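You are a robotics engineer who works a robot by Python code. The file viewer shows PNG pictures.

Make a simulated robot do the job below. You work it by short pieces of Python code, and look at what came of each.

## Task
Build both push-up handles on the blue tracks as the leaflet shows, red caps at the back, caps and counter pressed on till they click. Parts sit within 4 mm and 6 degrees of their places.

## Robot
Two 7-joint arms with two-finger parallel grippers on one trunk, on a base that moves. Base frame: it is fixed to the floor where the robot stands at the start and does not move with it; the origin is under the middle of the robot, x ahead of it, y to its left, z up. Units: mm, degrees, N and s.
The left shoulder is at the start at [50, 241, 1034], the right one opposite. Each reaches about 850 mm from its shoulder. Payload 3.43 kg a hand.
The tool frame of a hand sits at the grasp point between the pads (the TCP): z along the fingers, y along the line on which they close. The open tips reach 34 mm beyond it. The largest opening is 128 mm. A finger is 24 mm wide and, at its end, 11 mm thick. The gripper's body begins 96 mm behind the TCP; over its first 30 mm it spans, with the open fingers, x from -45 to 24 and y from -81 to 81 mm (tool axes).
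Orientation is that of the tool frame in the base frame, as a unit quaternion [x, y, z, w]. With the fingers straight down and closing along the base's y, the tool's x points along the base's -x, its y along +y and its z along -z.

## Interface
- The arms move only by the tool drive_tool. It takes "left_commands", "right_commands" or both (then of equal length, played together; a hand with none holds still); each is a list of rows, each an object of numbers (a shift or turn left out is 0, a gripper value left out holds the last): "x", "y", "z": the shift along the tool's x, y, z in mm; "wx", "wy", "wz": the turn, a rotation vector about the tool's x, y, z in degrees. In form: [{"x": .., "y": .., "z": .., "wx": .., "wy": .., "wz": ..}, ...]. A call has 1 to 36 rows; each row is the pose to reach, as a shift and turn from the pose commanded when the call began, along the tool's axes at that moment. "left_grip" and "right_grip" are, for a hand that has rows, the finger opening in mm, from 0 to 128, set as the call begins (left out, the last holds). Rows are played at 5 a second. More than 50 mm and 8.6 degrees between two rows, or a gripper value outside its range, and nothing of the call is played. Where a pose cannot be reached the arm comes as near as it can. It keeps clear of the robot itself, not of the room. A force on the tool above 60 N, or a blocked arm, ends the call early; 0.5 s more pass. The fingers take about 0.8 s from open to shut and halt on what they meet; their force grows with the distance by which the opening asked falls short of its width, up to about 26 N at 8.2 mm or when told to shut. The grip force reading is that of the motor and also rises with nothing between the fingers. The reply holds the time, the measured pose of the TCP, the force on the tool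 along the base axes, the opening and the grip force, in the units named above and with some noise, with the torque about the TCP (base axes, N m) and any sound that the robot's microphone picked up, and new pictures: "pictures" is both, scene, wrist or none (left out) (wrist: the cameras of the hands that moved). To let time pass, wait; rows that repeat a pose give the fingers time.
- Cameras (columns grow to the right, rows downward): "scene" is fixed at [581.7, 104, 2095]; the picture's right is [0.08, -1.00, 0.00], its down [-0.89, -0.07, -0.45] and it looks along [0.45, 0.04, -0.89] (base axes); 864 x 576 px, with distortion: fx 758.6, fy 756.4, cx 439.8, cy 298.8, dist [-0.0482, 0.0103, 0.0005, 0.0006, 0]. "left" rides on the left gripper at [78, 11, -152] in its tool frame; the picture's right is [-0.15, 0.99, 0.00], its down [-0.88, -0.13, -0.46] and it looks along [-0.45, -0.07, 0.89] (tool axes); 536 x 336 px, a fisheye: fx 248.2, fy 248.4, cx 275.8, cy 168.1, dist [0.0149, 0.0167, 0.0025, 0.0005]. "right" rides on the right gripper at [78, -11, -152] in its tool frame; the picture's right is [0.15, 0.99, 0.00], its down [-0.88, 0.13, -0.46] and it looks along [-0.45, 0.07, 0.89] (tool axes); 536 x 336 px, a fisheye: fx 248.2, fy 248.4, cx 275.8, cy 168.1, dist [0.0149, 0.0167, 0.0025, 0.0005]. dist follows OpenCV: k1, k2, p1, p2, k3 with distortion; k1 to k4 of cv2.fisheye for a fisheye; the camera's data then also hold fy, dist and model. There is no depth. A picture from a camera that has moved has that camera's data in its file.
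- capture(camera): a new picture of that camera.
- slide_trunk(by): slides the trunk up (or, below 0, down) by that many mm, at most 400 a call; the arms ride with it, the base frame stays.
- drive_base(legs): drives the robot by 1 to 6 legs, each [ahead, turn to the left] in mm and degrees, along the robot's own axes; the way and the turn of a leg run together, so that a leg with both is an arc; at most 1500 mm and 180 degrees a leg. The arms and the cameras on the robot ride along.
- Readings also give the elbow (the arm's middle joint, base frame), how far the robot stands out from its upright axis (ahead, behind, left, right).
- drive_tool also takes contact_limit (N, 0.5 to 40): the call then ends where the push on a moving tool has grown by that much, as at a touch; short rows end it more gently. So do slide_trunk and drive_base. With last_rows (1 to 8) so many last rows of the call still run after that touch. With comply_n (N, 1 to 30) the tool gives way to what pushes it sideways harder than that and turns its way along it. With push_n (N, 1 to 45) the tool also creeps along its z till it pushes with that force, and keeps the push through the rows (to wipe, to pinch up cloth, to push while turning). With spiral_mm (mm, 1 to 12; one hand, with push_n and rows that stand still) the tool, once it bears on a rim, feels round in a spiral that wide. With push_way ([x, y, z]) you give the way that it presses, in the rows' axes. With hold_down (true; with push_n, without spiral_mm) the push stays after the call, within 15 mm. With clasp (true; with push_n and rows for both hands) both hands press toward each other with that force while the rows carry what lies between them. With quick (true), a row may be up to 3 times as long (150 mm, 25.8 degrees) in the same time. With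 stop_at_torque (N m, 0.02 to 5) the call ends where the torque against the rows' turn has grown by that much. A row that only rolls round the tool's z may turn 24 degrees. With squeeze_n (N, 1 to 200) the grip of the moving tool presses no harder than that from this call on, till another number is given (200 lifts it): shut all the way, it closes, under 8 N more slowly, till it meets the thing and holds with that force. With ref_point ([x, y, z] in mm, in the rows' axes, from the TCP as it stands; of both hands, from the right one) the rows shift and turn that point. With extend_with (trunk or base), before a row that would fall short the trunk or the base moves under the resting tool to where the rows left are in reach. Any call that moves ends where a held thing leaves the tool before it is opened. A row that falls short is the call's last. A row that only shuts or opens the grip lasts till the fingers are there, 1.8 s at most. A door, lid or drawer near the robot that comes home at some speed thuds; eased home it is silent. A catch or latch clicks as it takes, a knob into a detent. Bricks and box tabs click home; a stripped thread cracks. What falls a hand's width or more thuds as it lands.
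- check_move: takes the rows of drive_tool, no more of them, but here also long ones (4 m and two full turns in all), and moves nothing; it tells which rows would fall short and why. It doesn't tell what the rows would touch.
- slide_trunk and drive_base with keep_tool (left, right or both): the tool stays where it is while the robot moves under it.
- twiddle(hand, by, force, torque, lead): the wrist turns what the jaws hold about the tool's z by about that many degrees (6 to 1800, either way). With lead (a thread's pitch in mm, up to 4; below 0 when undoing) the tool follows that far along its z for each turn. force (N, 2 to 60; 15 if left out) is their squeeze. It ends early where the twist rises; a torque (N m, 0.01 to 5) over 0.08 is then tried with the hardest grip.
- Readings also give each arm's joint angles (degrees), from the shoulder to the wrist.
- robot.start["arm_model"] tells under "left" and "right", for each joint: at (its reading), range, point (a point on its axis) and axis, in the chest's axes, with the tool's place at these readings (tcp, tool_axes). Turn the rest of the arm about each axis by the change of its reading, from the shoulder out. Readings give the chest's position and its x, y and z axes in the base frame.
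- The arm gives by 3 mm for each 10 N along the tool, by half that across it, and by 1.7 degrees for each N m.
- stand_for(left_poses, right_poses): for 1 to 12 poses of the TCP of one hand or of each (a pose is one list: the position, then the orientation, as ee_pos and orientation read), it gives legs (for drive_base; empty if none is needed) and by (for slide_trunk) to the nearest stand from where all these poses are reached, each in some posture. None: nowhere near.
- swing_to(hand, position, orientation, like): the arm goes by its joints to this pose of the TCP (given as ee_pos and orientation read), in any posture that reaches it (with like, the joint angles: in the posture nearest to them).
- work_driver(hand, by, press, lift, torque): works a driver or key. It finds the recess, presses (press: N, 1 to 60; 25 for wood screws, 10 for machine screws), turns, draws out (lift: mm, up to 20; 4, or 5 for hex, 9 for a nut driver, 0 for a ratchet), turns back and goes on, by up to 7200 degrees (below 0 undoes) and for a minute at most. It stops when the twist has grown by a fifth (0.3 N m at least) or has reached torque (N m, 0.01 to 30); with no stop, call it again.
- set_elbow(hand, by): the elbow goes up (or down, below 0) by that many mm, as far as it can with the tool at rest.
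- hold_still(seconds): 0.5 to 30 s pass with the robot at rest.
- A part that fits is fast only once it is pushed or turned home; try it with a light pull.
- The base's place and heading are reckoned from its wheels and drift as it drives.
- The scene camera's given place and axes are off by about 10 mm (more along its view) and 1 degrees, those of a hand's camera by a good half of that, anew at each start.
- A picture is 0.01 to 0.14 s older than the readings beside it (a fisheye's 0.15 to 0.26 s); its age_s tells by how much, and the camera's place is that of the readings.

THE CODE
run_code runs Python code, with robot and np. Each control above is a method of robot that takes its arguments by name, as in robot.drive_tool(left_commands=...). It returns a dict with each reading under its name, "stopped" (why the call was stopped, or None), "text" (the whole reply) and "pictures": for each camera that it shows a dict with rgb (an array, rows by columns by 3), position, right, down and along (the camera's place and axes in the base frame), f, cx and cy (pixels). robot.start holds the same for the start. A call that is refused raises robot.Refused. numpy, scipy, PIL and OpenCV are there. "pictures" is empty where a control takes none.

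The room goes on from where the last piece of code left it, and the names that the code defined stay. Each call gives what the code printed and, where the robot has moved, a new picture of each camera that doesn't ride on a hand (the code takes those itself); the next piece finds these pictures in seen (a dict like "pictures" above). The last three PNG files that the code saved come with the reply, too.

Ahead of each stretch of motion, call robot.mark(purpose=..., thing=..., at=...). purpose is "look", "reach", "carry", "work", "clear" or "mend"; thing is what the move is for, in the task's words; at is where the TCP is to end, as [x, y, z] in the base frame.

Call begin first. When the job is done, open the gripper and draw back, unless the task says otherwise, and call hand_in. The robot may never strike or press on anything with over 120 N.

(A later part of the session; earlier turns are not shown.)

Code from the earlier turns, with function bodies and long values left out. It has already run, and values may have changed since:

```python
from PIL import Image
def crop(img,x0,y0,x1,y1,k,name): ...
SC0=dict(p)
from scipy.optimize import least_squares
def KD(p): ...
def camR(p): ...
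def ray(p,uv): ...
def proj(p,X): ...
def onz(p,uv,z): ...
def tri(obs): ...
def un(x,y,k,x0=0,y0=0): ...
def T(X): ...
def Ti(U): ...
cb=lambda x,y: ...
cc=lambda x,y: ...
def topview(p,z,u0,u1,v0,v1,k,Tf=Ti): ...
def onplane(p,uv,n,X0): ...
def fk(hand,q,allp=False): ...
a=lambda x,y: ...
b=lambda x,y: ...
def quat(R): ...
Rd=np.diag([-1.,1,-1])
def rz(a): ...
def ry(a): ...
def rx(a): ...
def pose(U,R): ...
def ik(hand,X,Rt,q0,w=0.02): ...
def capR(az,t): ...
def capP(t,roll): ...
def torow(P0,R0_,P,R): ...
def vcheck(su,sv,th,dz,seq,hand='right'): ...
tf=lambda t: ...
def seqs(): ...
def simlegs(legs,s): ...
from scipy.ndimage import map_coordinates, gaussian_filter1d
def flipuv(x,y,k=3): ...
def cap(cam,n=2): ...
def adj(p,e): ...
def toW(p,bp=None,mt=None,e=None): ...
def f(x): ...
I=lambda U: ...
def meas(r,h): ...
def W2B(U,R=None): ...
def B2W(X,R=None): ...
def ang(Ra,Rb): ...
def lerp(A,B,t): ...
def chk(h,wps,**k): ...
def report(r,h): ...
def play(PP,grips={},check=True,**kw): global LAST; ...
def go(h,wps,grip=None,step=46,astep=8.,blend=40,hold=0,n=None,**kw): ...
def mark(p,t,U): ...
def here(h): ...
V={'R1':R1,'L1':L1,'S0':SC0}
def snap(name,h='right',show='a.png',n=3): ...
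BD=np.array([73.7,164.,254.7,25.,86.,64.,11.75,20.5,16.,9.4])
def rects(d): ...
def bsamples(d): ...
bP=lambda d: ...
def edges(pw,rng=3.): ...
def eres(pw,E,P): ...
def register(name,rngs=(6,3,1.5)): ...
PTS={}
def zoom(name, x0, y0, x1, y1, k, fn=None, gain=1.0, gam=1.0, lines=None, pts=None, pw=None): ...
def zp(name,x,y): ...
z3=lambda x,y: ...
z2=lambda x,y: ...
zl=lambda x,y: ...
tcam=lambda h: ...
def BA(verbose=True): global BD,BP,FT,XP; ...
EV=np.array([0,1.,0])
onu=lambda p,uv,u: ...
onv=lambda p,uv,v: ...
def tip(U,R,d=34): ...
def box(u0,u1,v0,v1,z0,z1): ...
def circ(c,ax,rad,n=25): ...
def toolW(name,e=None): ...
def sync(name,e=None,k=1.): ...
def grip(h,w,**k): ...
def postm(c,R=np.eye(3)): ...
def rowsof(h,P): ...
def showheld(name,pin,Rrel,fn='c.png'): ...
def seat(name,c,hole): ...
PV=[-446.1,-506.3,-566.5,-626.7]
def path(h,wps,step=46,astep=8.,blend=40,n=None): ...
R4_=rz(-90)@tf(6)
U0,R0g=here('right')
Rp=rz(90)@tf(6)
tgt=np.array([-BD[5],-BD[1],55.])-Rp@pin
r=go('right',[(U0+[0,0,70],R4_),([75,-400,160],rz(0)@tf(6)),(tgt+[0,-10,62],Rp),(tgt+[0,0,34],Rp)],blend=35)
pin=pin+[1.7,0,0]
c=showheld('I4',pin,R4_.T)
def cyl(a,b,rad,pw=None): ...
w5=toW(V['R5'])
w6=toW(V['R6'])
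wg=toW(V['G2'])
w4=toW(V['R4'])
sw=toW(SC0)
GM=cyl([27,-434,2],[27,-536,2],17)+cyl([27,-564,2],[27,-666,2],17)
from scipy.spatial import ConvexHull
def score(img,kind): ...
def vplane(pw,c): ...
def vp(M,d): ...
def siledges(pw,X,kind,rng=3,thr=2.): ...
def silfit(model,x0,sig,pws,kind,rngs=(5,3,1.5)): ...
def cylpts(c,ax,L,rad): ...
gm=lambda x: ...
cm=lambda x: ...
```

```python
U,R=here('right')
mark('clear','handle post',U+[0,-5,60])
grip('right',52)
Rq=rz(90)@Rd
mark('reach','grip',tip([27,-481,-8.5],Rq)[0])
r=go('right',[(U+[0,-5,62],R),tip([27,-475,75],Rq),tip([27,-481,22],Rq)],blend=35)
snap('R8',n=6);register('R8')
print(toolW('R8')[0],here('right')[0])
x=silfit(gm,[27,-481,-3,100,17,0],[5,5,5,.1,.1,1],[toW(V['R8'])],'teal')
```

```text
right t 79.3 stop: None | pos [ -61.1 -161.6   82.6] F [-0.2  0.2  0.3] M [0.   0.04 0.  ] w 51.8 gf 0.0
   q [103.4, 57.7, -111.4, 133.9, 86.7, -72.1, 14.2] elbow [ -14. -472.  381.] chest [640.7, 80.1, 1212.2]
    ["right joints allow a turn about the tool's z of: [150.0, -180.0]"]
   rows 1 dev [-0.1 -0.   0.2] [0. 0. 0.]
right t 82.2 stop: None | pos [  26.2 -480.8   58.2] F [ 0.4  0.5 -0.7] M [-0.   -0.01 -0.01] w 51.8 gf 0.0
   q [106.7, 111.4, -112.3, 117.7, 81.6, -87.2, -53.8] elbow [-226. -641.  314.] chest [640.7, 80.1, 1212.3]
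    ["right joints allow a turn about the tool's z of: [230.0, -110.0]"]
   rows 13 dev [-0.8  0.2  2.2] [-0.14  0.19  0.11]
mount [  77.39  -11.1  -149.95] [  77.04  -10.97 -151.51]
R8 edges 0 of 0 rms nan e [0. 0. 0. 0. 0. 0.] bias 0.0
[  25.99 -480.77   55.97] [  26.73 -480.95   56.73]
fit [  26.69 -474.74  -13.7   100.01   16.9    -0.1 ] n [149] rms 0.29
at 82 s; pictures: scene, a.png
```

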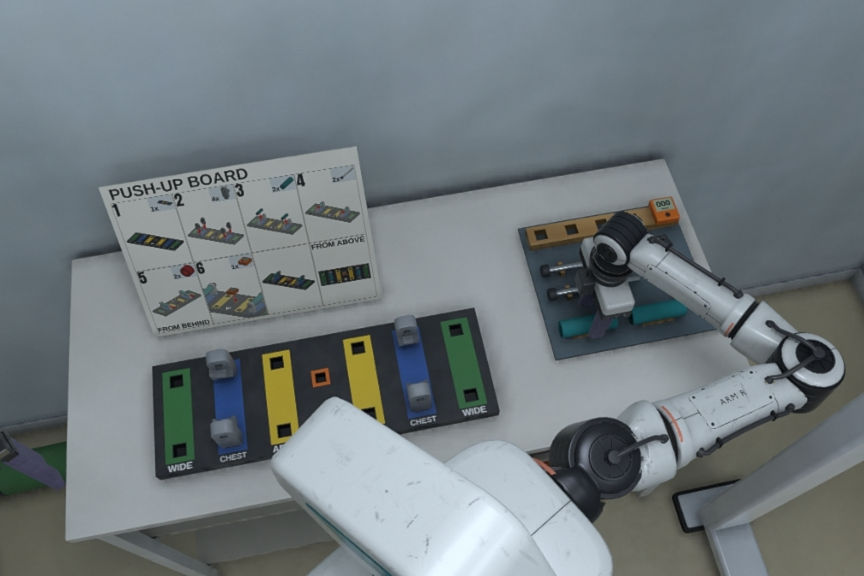

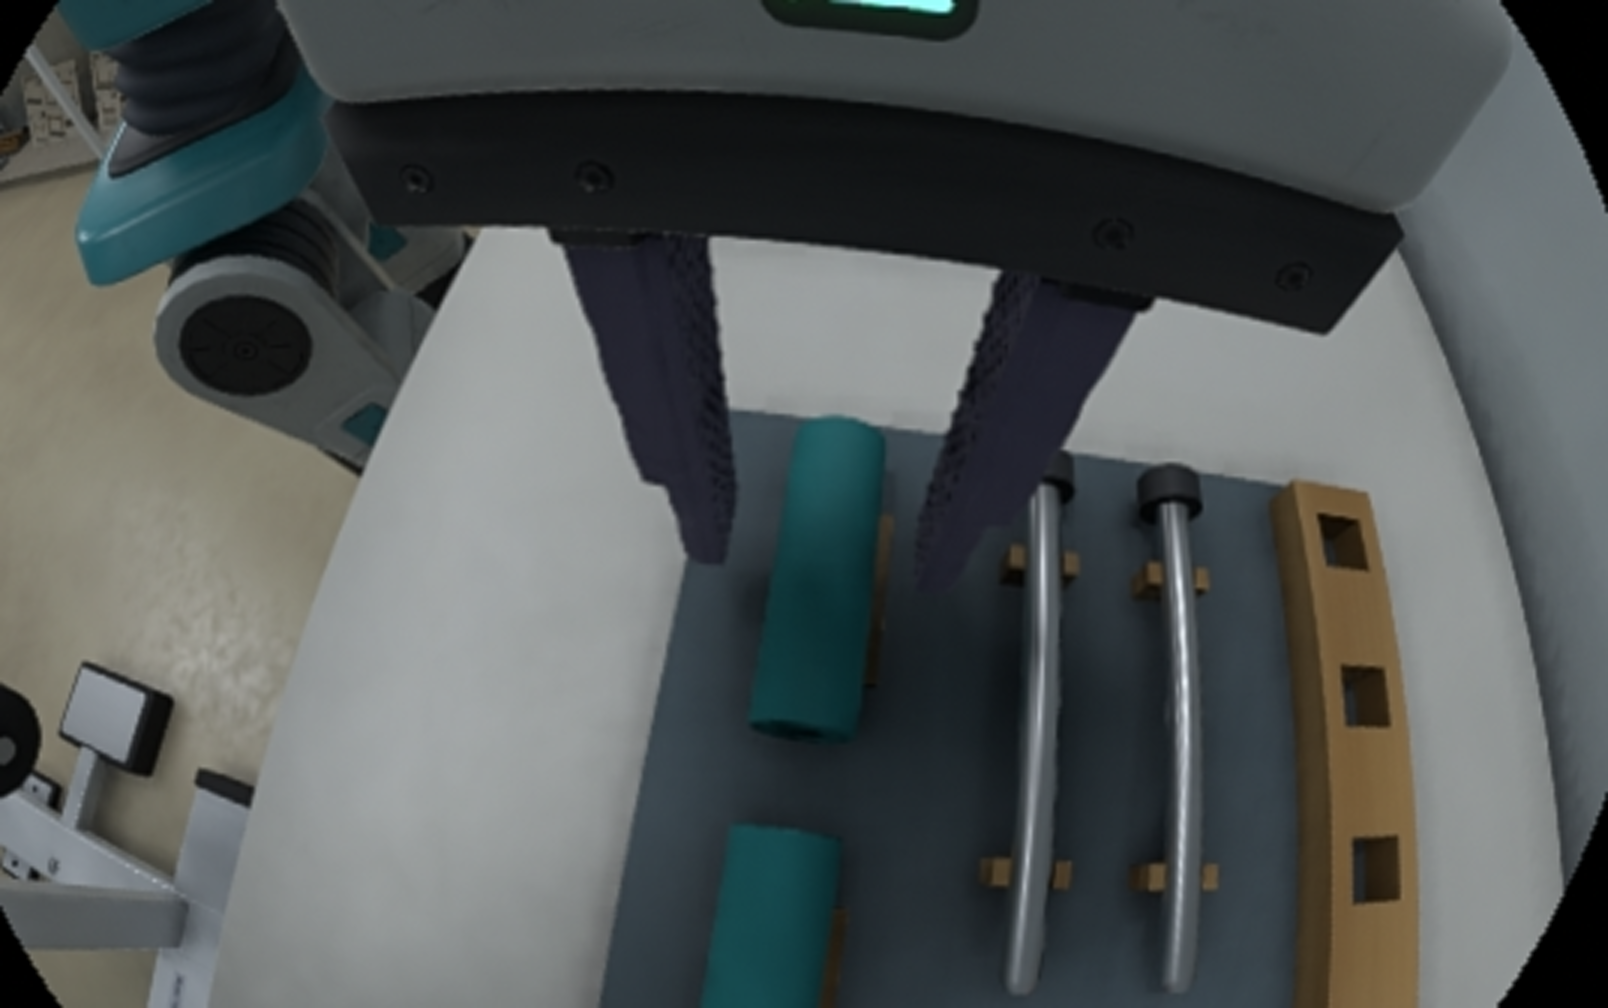

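```python
del V['R8']['E']
for k,a_ in dict(sock0=(1357,519),sock1=(1369,571),sock2=(1326,568),sock3=(1316,512)).items(): PTS[k].append(('R8',flipuv(*a_)))
BA(False);print(V['R8']['e'],toolW('R8')[0])
w8=toW(V['R8'])
x=silfit(gm,[27,-481,-3,98,16,0],[5,5,.05,5,2,1],[w8],'teal',(4,3,2,1.5))
x2=silfit(gm,x,[5,5,5,5,2,1],[toW(V[k]) for k in ('R4','G1','R5','G2','R6','G3','R8')],'teal',(3,2,1.5,1.5))
zoom('R8',660,380,1000,780,9,'a.png',gain=1.6,lines=cyl(x[:3]-EV*x[3]/2,x[:3]+EV*x[3]/2,x[4]));
```

```text
BP [1020.65  359.88  865.68   17.71] [0.28 0.32 1.38 0.05] 
BD [ 72.04 160.01 248.    23.88  82.81  62.45  11.54  20.    15.07   9.17] 0.06 
right [ 11.36  -5.47 -10.45  -0.45   0.38   0.22] [0.22 0.8  1.1  0.04 0.05 0.05] 
left [-2.6   0.57 10.85 -0.36 -0.17 -0.39] 
scene [11.3  -9.18  7.29  0.11 -1.42 -1.46] FT [11.68 32.82  0.99  0.07]
[-0.16  0.34 -0.08 -0.04 -0.03 -0.04] [  26.2  -480.36   56.19]
fit [  27.02 -480.81   -3.    100.38   15.88    0.05] n [169] rms 0.19
fit [  25.84 -480.67   -4.55   99.41   17.62    0.03] n [102, 97, 104, 120, 89, 94, 101] rms 0.26
at 82 s; pictures: a.png
```

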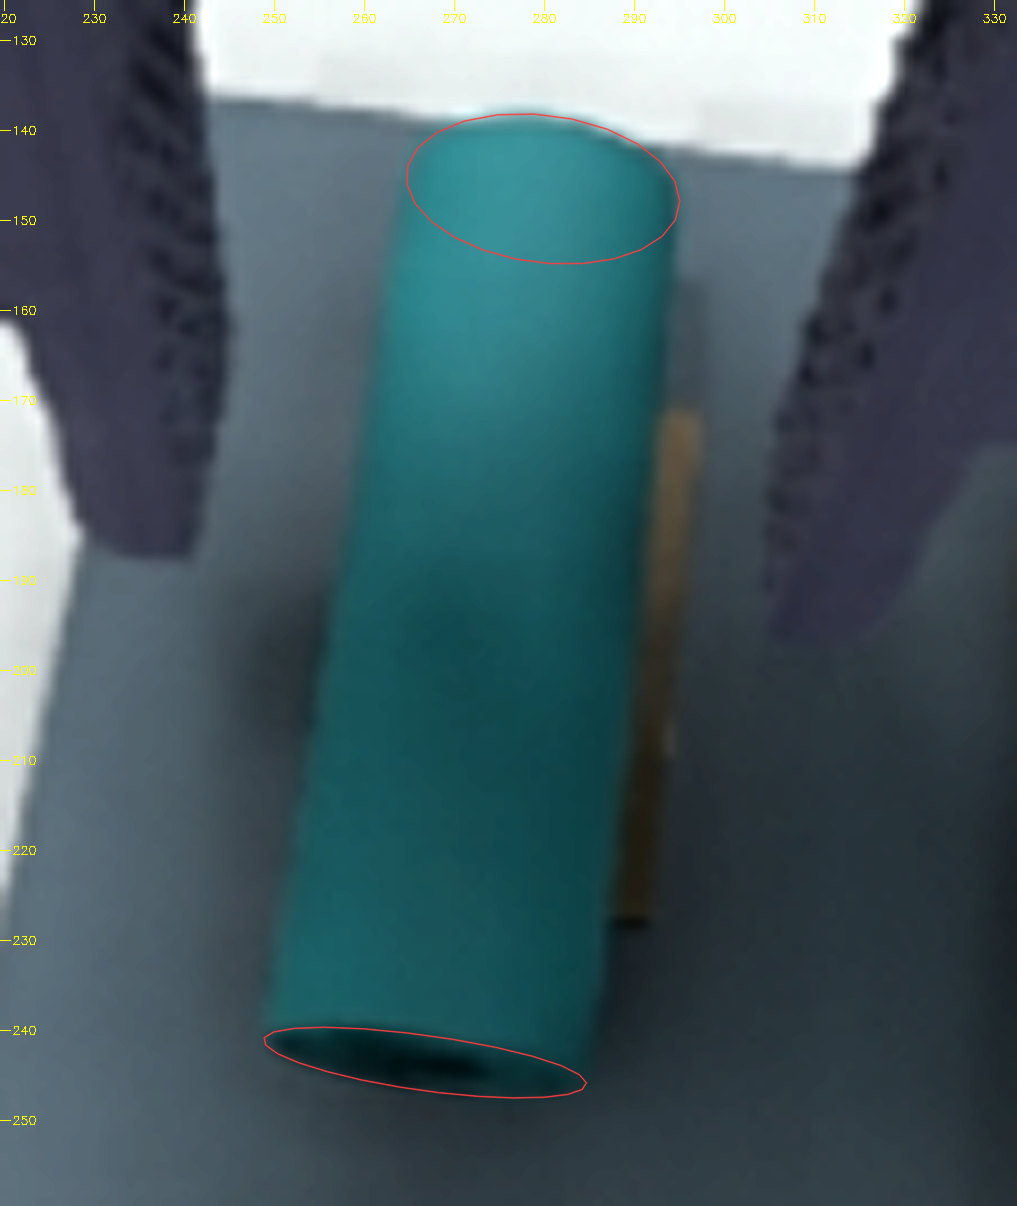

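```python
sync('R8',k=.5)
r=go('right',[tip([27,-480.8,-8.5],Rq)],step=14)
assert np.linalg.norm(r['right_contact_force'])<4
r=grip('right',0)
assert 28<r['right_width']<33.5
snap('G5',show=None,n=6)
U0,R0g=here('right')
def ingrip(name,z=28.5):
    tc=tcam('right');tc['rgb']=V[name]['rgb']
    m=lambda x:cylpts(x[:3],[1,x[5]/57.3,x[6]/57.3],x[3],x[4])
    x=silfit(m,[0,0,z,100,16,0,0],[5,3,.3,.5,1,1,.1],[tc],'teal',(4,3,2,1.5));return x
x=ingrip('G5')
Rp=rz(180)@Rd;tgt=np.array([0,BD[1],54.5])-Rp@[x[0],0,28.5]
mark('carry','grip',tgt)
r=go('right',[(U0+[0,0,45],Rq),(U0+[0,70,125],rz(105)@Rd),(tgt+[0,-40,68],Rp),(tgt+[0,0,42],Rp)],blend=40)
snap('H5',n=6);register('H5');x=ingrip('H5')
def showgrip(name,x,v0,fn='b.png'):
    e=V[name]['efree'];Uh,Rh=toolW(name,e);c=Uh+Rh@x[:3];ax=Rh@[1,x[5]/57.3,x[6]/57.3];print('grip at',c,ax*57.3)
    L=cyl(c-ax*x[3]/2,c+ax*x[3]/2,x[4])+postm([BD[5],v0,54.5])+postm([-BD[5],v0,54.5],rz(180))
    A=zoom(name,680,300,980,860,6,gain=1.7,lines=L,pw=toW(V[name],e=e));B=zoom(name,680,300,980,860,6,gain=1.7)
    Image.fromarray(np.hstack([A,B])).save(fn);return c
c=showgrip('H5',x,BD[1])
```

```text
sync [-0.55  0.59 -0.47] [-0.17  0.05  0.09]
right t 83.9 stop: None | pos [  26.4 -480.1   26. ] F [-0.8 -0.3  0.4] M [-0.01 -0.06  0.  ] w 51.8 gf 0.1
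   q [105.9, 110.3, -117.5, 116.3, 79.4, -81.6, -53.4] elbow [-222. -639.  311.] chest [640.3, 78.3, 1210.1]
    ["right joints allow a turn about the tool's z of: [240.0, -120.0]"]
   rows 6 dev [-0.6  0.7  0.5] [-0.14  0.19  0.11]
right t 85.1 stop: None | pos [  26.6 -480.1   26.1] F [0.4 0.7 0.2] M [ 0.04 -0.02  0.02] w 30.6 gf 26.1
   q [105.9, 110.3, -117.5, 116.3, 79.4, -81.6, -53.4] elbow [-222. -639.  311.] chest [640.3, 78.3, 1210.1]
    ["right joints allow a turn about the tool's z of: [240.0, -120.0]"]
   rows 1 dev [-0.3  0.5  0.5] [-0.11  0.15  0.09]
mount [  76.38  -11.21 -151.16] [  75.71  -11.36 -151.66]
fit [ -0.07   0.24  28.33 100.87  16.25   0.     0.01] n [171] rms 0.31
right t 89.6 stop: None | pos [  1.5 160.7 126.5] F [ 1.1 -0.2  0.1] M [ 0.02 -0.01  0.01] w 30.6 gf 26.3
   q [95.9, -9.1, -99.1, 45.7, 101.1, -87.0, -97.3] elbow [ -56. -134.  372.] chest [639.8, 79.9, 1210.7]
    ["right joints allow a turn about the tool's z of: [270.0, -70.0]"]
   rows 20 dev [1.4 0.7 1.5] [ 0.    0.   -0.11]
mount [  77.    -11.55 -152.1 ] [  78.16  -11.97 -153.32]
H5 edges 392 of 393 rms 0.13 e [ 1.63  0.12  2.78 -0.11 -0.12 -0.07] bias 0.21
fit [  0.04   0.18  28.32 100.93  16.25  -0.05   0.02] n [178] rms 0.34
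grip at [  0.16 159.08  95.68] [57.3   0.02  0.15]
at 90 s; pictures: scene, a.png, b.png
```

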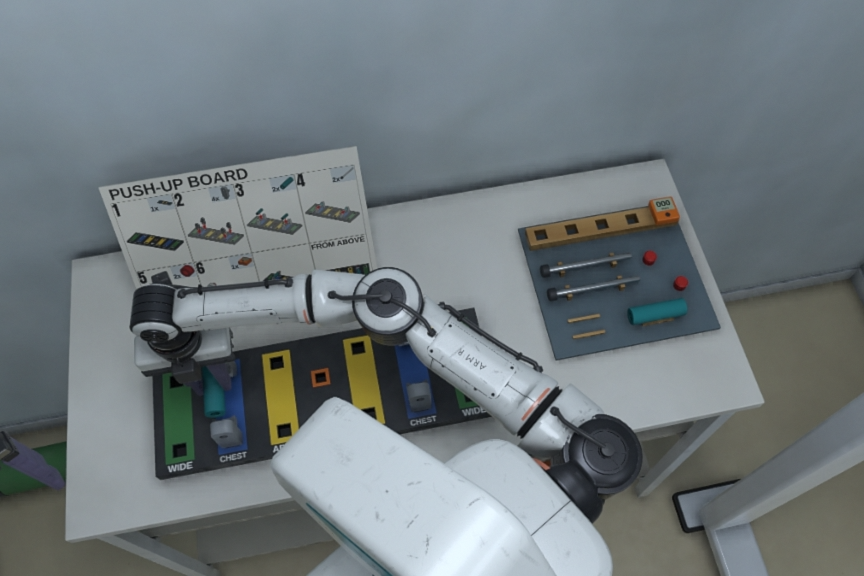

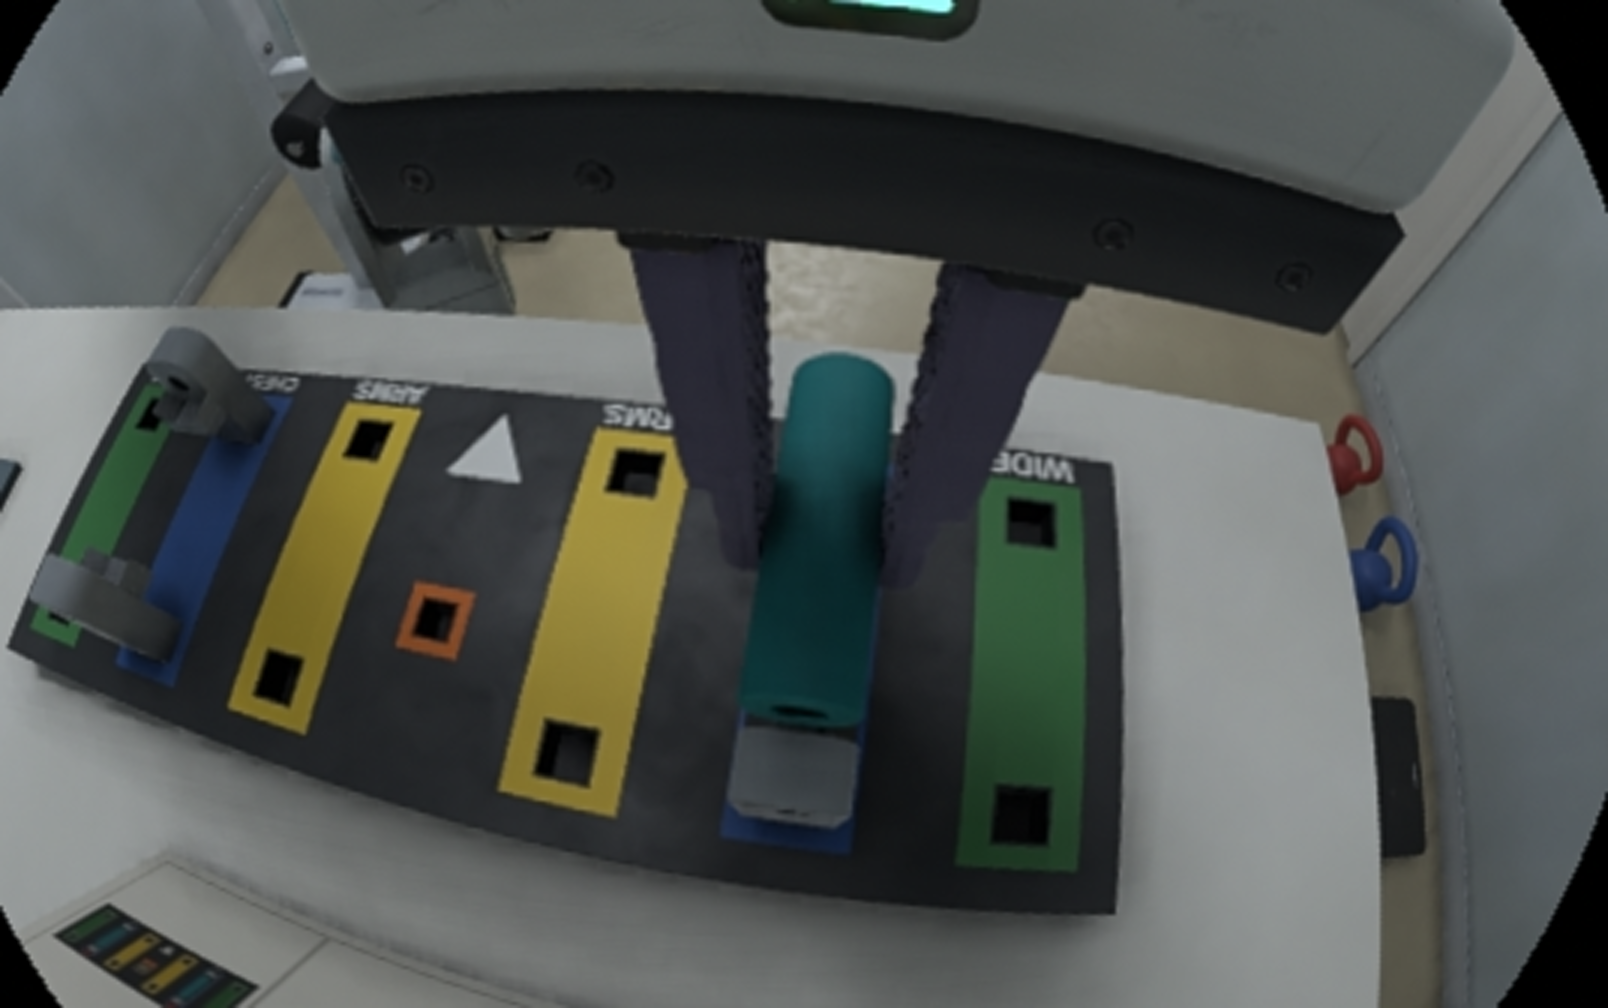

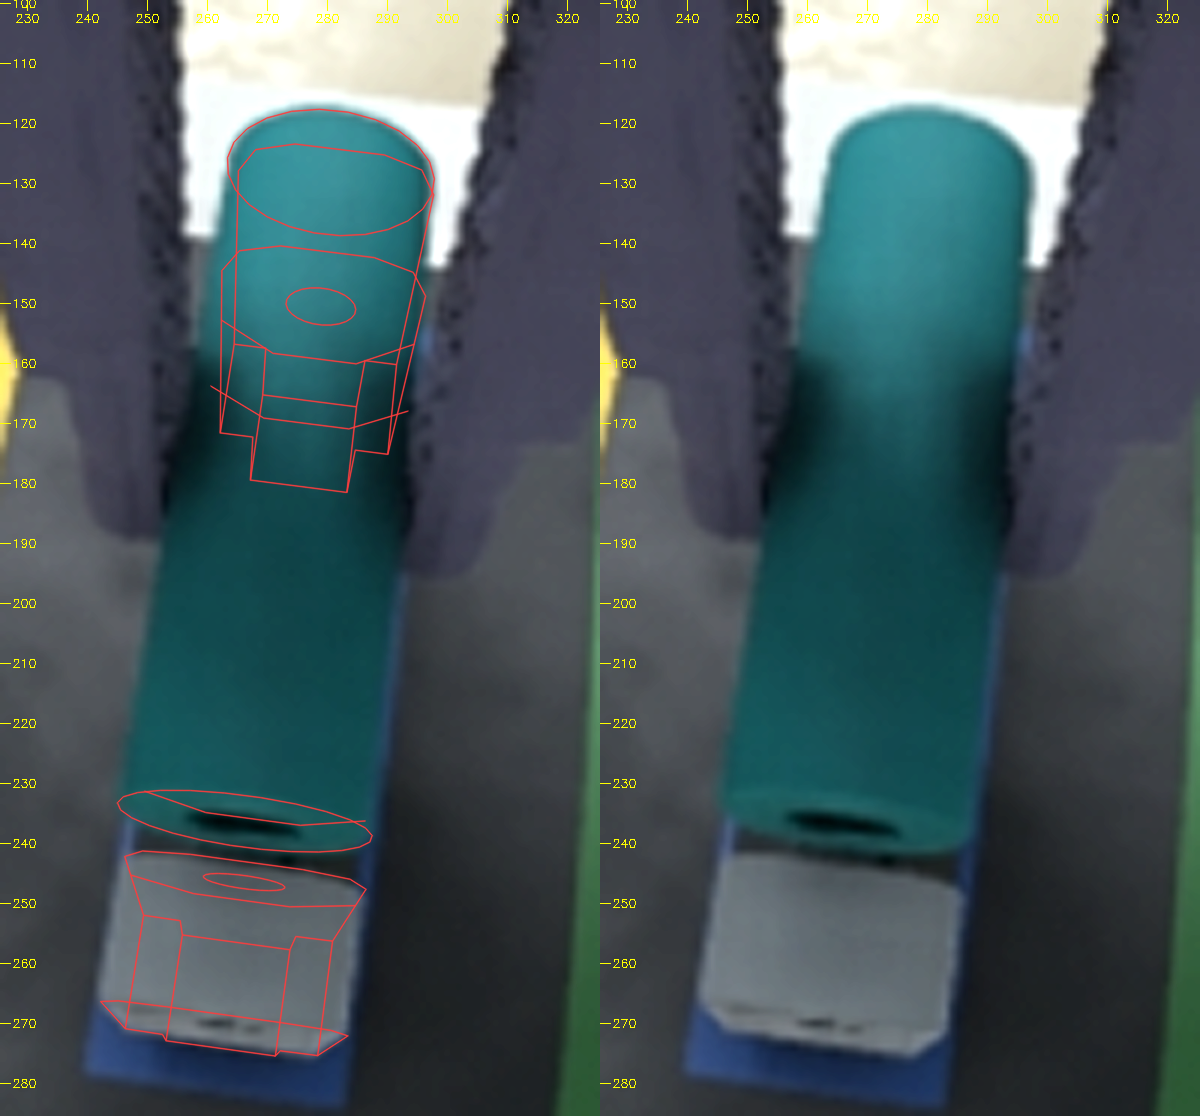

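```python
def laygrip(name,c,v0):
    sync(name,V[name]['efree']);U,R=here('right');d=np.array([0-c[0],v0-c[1],0]);dz=c[2]-54
    P=[W2B(U+d*a+[0,0,-z],R) for a,z in [(.7,2),(1,4.5),(1,7),(1,10),(1,14),(1,19),(1,24),(1,29),(1,dz-7),(1,dz-3),(1,dz),(1,dz+2),(1,dz+4),(1,dz+6),(1,dz+7.5)]]
    r=play({'right':P},contact_limit=4);went=U[2]-here('right')[0][2];print('went',went,'of',dz);return abs(went-dz)<3.5
ok=laygrip('H5',c,BD[1])
snap('I5',n=6);register('I5');x=ingrip('I5');c=showgrip('I5',x,BD[1])
```

```text
sync [-0.32 -0.94 -1.31] [ 0.11 -0.17 -0.01]
right t 93.0 stop: stopped in row 14 (right hand): the force on the tool changed by as much as was asked; the commanded pose now lies on the row's line, as far along as the tool got | pos [ -0.5 161.5  82.4] F [-0.   0.5  0.8] M [ 0.01 -0.07 -0.01] w 30.6 gf 26.8
   q [91.3, -9.6, -100.0, 45.3, 98.1, -83.6, -97.1] elbow [ -59. -128.  348.] chest [639.7, 79.8, 1210.7]
    ["right joints allow a turn about the tool's z of: [270.0, -70.0]", "stopped in row 14 (right hand): the force on the tool changed by as much as was asked; the commanded pose now lies on the row's line, as far along as the tool got"]
   rows 15 dev [-0.4  1.4  7.6] [-0.11  0.17 -0.08]
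went 41.814400870498616 of 41.67765682823327
mount [  77.1   -11.52 -150.8 ] [  77.09  -11.6  -151.04]
I5 edges 387 of 389 rms 0.15 e [ 0.17  0.71  0.39 -0.07 -0.11 -0.01] bias 0.22
fit [ -4.15   0.31  28.49 100.    15.86   0.61   0.  ] n [126] rms 0.33
grip at [ -5.54 161.41  52.43] [57.3  -0.68  0.2 ]
at 93 s; pictures: scene, a.png, b.png
```

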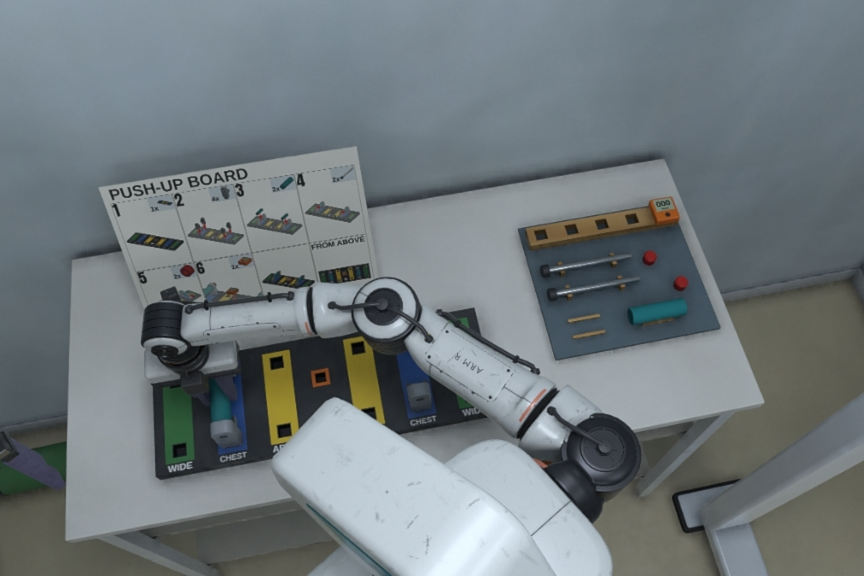

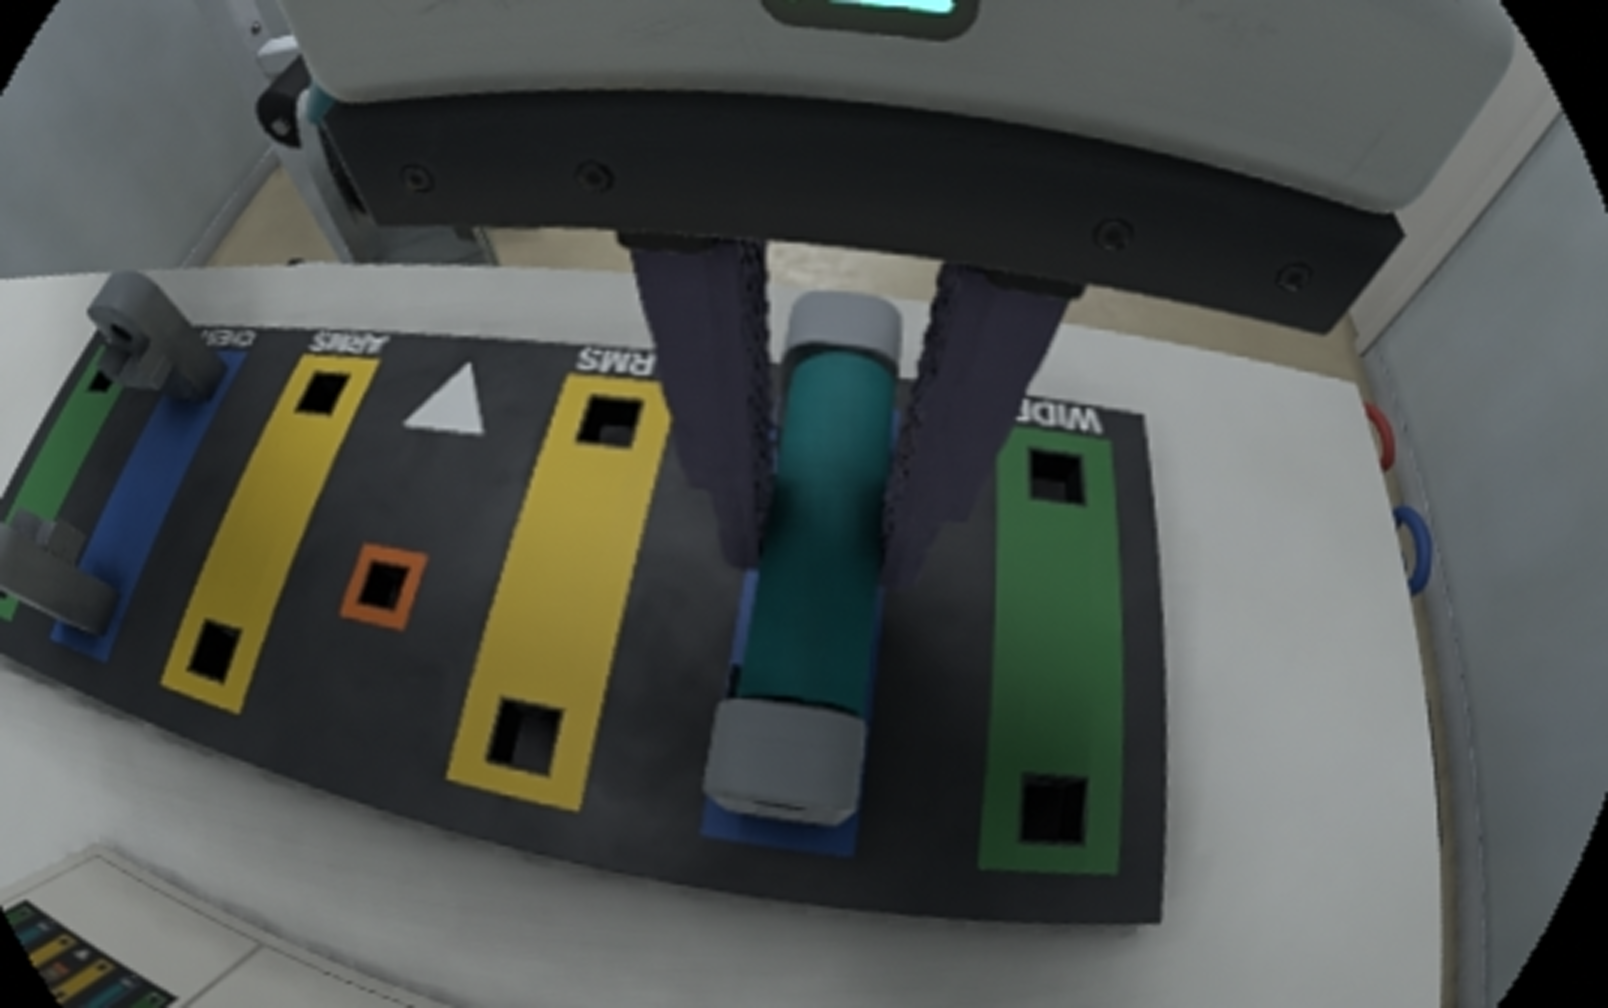

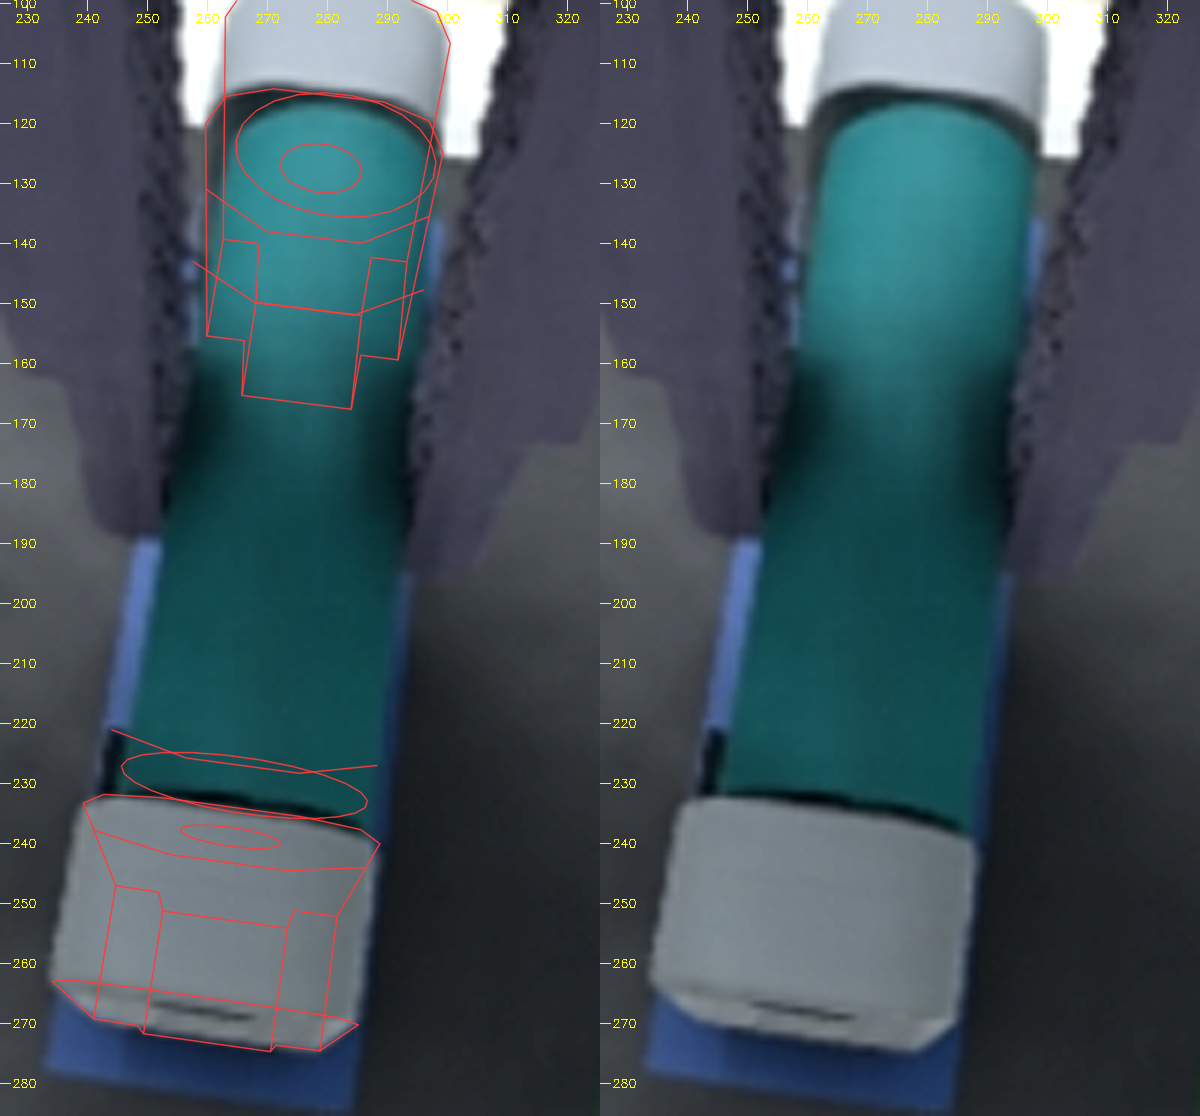

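```python
U,R=here('right')
mark('clear','grip',U+[0,0,60])
grip('right',52)
mark('reach','grip',tip([27,-610.8,-8.5],Rq)[0])
r=go('right',[(U+[0,0,68],R),tip([30,-540,110],rz(97)@Rd),tip([27,-610.8,60],Rq),tip([27,-610.8,22],Rq)],blend=35)
snap('R9',n=6)
print(toolW('R9')[0],here('right')[0])
x=silfit(gm,[27,-611,-3,100.4,15.9,0],[5,5,.05,5,2,1],[toW(V['R9'])],'teal',(4,3,2,1.5))
```

```text
right t 93.7 stop: None | pos [  0.5 162.6  81.5] F [ 0.4 -0.4 -0.8] M [0.02 0.02 0.  ] w 51.4 gf 0.0
   q [91.3, -9.6, -100.0, 45.2, 98.0, -83.6, -97.2] elbow [ -59. -128.  348.] chest [639.8, 79.9, 1210.7]
    ["right joints allow a turn about the tool's z of: [270.0, -70.0]"]
   rows 1 dev [ 1.1  1.1 -0.7] [0. 0. 0.]
right t 99.3 stop: None | pos [  28.  -611.3   55.8] F [-0.5 -0.6  0.1] M [ 0.01  0.01 -0.01] w 51.4 gf 0.0
   q [104.2, 119.3, -106.2, 100.1, 82.6, -87.7, -79.6] elbow [-270. -646.  308.] chest [639.7, 79.9, 1210.9]
    ["right joints allow a turn about the tool's z of: [250.0, -90.0]"]
   rows 23 dev [ 1.  -0.5 -0.2] [0.02 0.16 0.11]
mount [  77.26  -11.07 -150.77] [  77.61  -12.13 -150.6 ]
[  27.5  -611.14   54.4 ] [  27.34 -610.96   55.94]
fit [  26.13 -610.3    -3.    101.49   15.91    0.  ] n [176] rms 0.19
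at 99 s; pictures: scene, a.png
```

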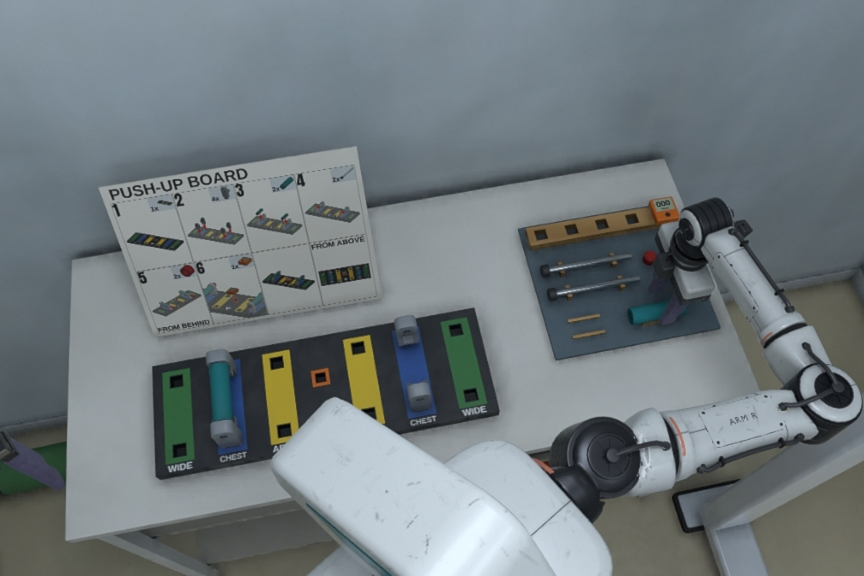

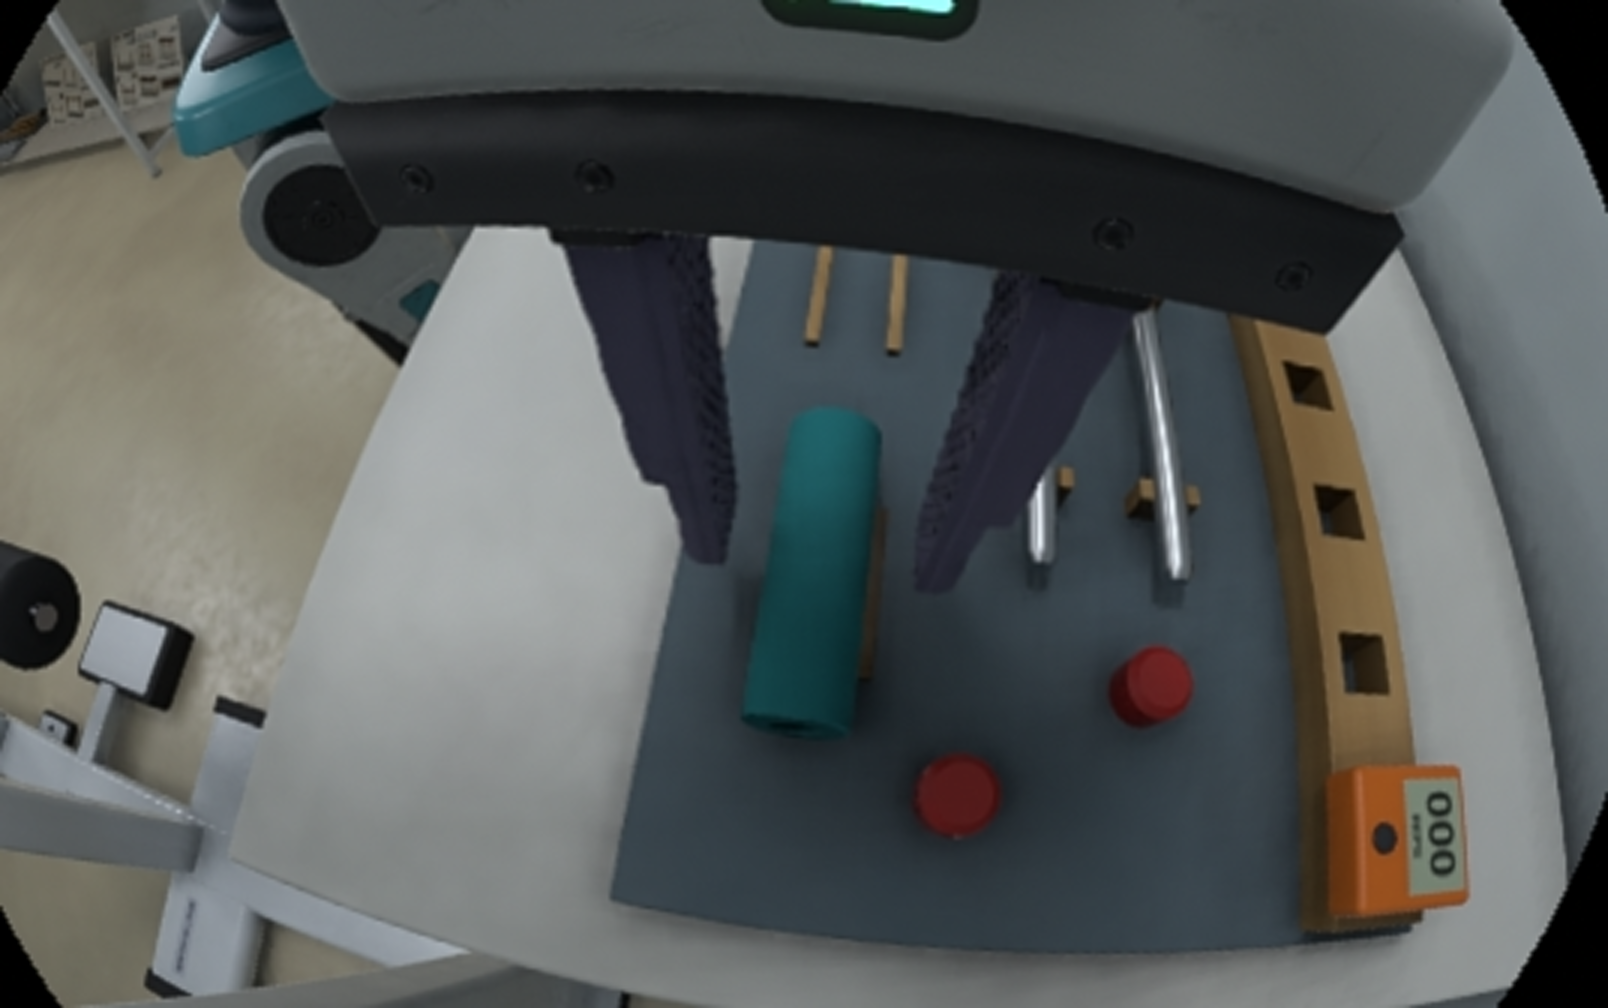

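```python
sync('R9',k=.7)
r=go('right',[tip([26.2,-610.3,-8.5],Rq)],step=14)
assert np.linalg.norm(r['right_contact_force'])<4
r=grip('right',0)
assert 28<r['right_width']<33.5
snap('G6',show=None,n=6)
U0,R0g=here('right');x=ingrip('G6')
Rp=rz(180)@Rd;tgt=np.array([0,-BD[1],54.5])-Rp@[x[0],0,28.5]
mark('carry','grip',tgt)
r=go('right',[(U0+[0,0,45],Rq),(U0+[0,70,120],rz(105)@Rd),(tgt+[0,-40,68],Rp),(tgt+[0,0,42],Rp)],blend=40)
snap('H6',n=6);register('H6');x=ingrip('H6')
c=showgrip('H6',x,-BD[1])
```

```text
sync [ 0.16 -0.18 -1.54] [-0.14  0.21  0.01]
right t 100.7 stop: None | pos [  27.  -611.1   26.3] F [0.7 1.1 0.1] M [ 0.02 -0.02  0.02] w 51.4 gf 0.0
   q [105.3, 119.2, -112.1, 99.0, 81.4, -82.9, -79.6] elbow [-268. -649.  303.] chest [639.5, 82.0, 1212.0]
    ["right joints allow a turn about the tool's z of: [250.0, -90.0]"]
   rows 6 dev [ 0.8 -0.8  0.8] [-0.04  0.25  0.02]
right t 101.7 stop: None | pos [  27.4 -610.7   26.4] F [-0.2 -0.3 -0.3] M [0.01 0.02 0.02] w 30.4 gf 25.4
   q [105.2, 119.5, -112.0, 99.5, 81.1, -82.5, -79.4] elbow [-267. -646.  306.] chest [639.5, 82.0, 1212.0]
    ["right joints allow a turn about the tool's z of: [250.0, -90.0]"]
   rows 1 dev [ 1.  -0.2  0.8] [-0.11 -0.28  0.27]
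mount [  77.77  -10.57 -150.1 ] [  77.66  -11.09 -150.86]
fit [ -0.66   0.21  28.41 100.44  16.29   0.01   0.01] n [168] rms 0.29
right t 105.4 stop: None | pos [   1.2 -161.6  126.7] F [-0.3 -0.  -1.3] M [-0.03 -0.01  0.01] w 30.4 gf 26.2
   q [97.3, 55.5, -94.7, 120.1, 94.0, -89.0, -87.0] elbow [  -5. -465.  366.] chest [639.8, 79.7, 1208.9]
    ["right joints allow a turn about the tool's z of: [260.0, -80.0]"]
   rows 17 dev [ 0.6 -1.6  1.7] [ 0.08 -0.24  0.01]
mount [  75.52  -13.13 -149.96] [  75.48  -11.69 -151.61]
H6 edges 354 of 355 rms 0.16 e [ 3.63  0.7  -1.17 -0.08 -0.04 -0.01] bias 0.22
fit [ -0.67   0.29  28.29 101.08  16.26  -0.     0.02] n [189] rms 0.32
grip at [  -1.08 -163.5    97.71] [57.3  -0.02  0.25]
at 105 s; pictures: scene, a.png, b.png
```

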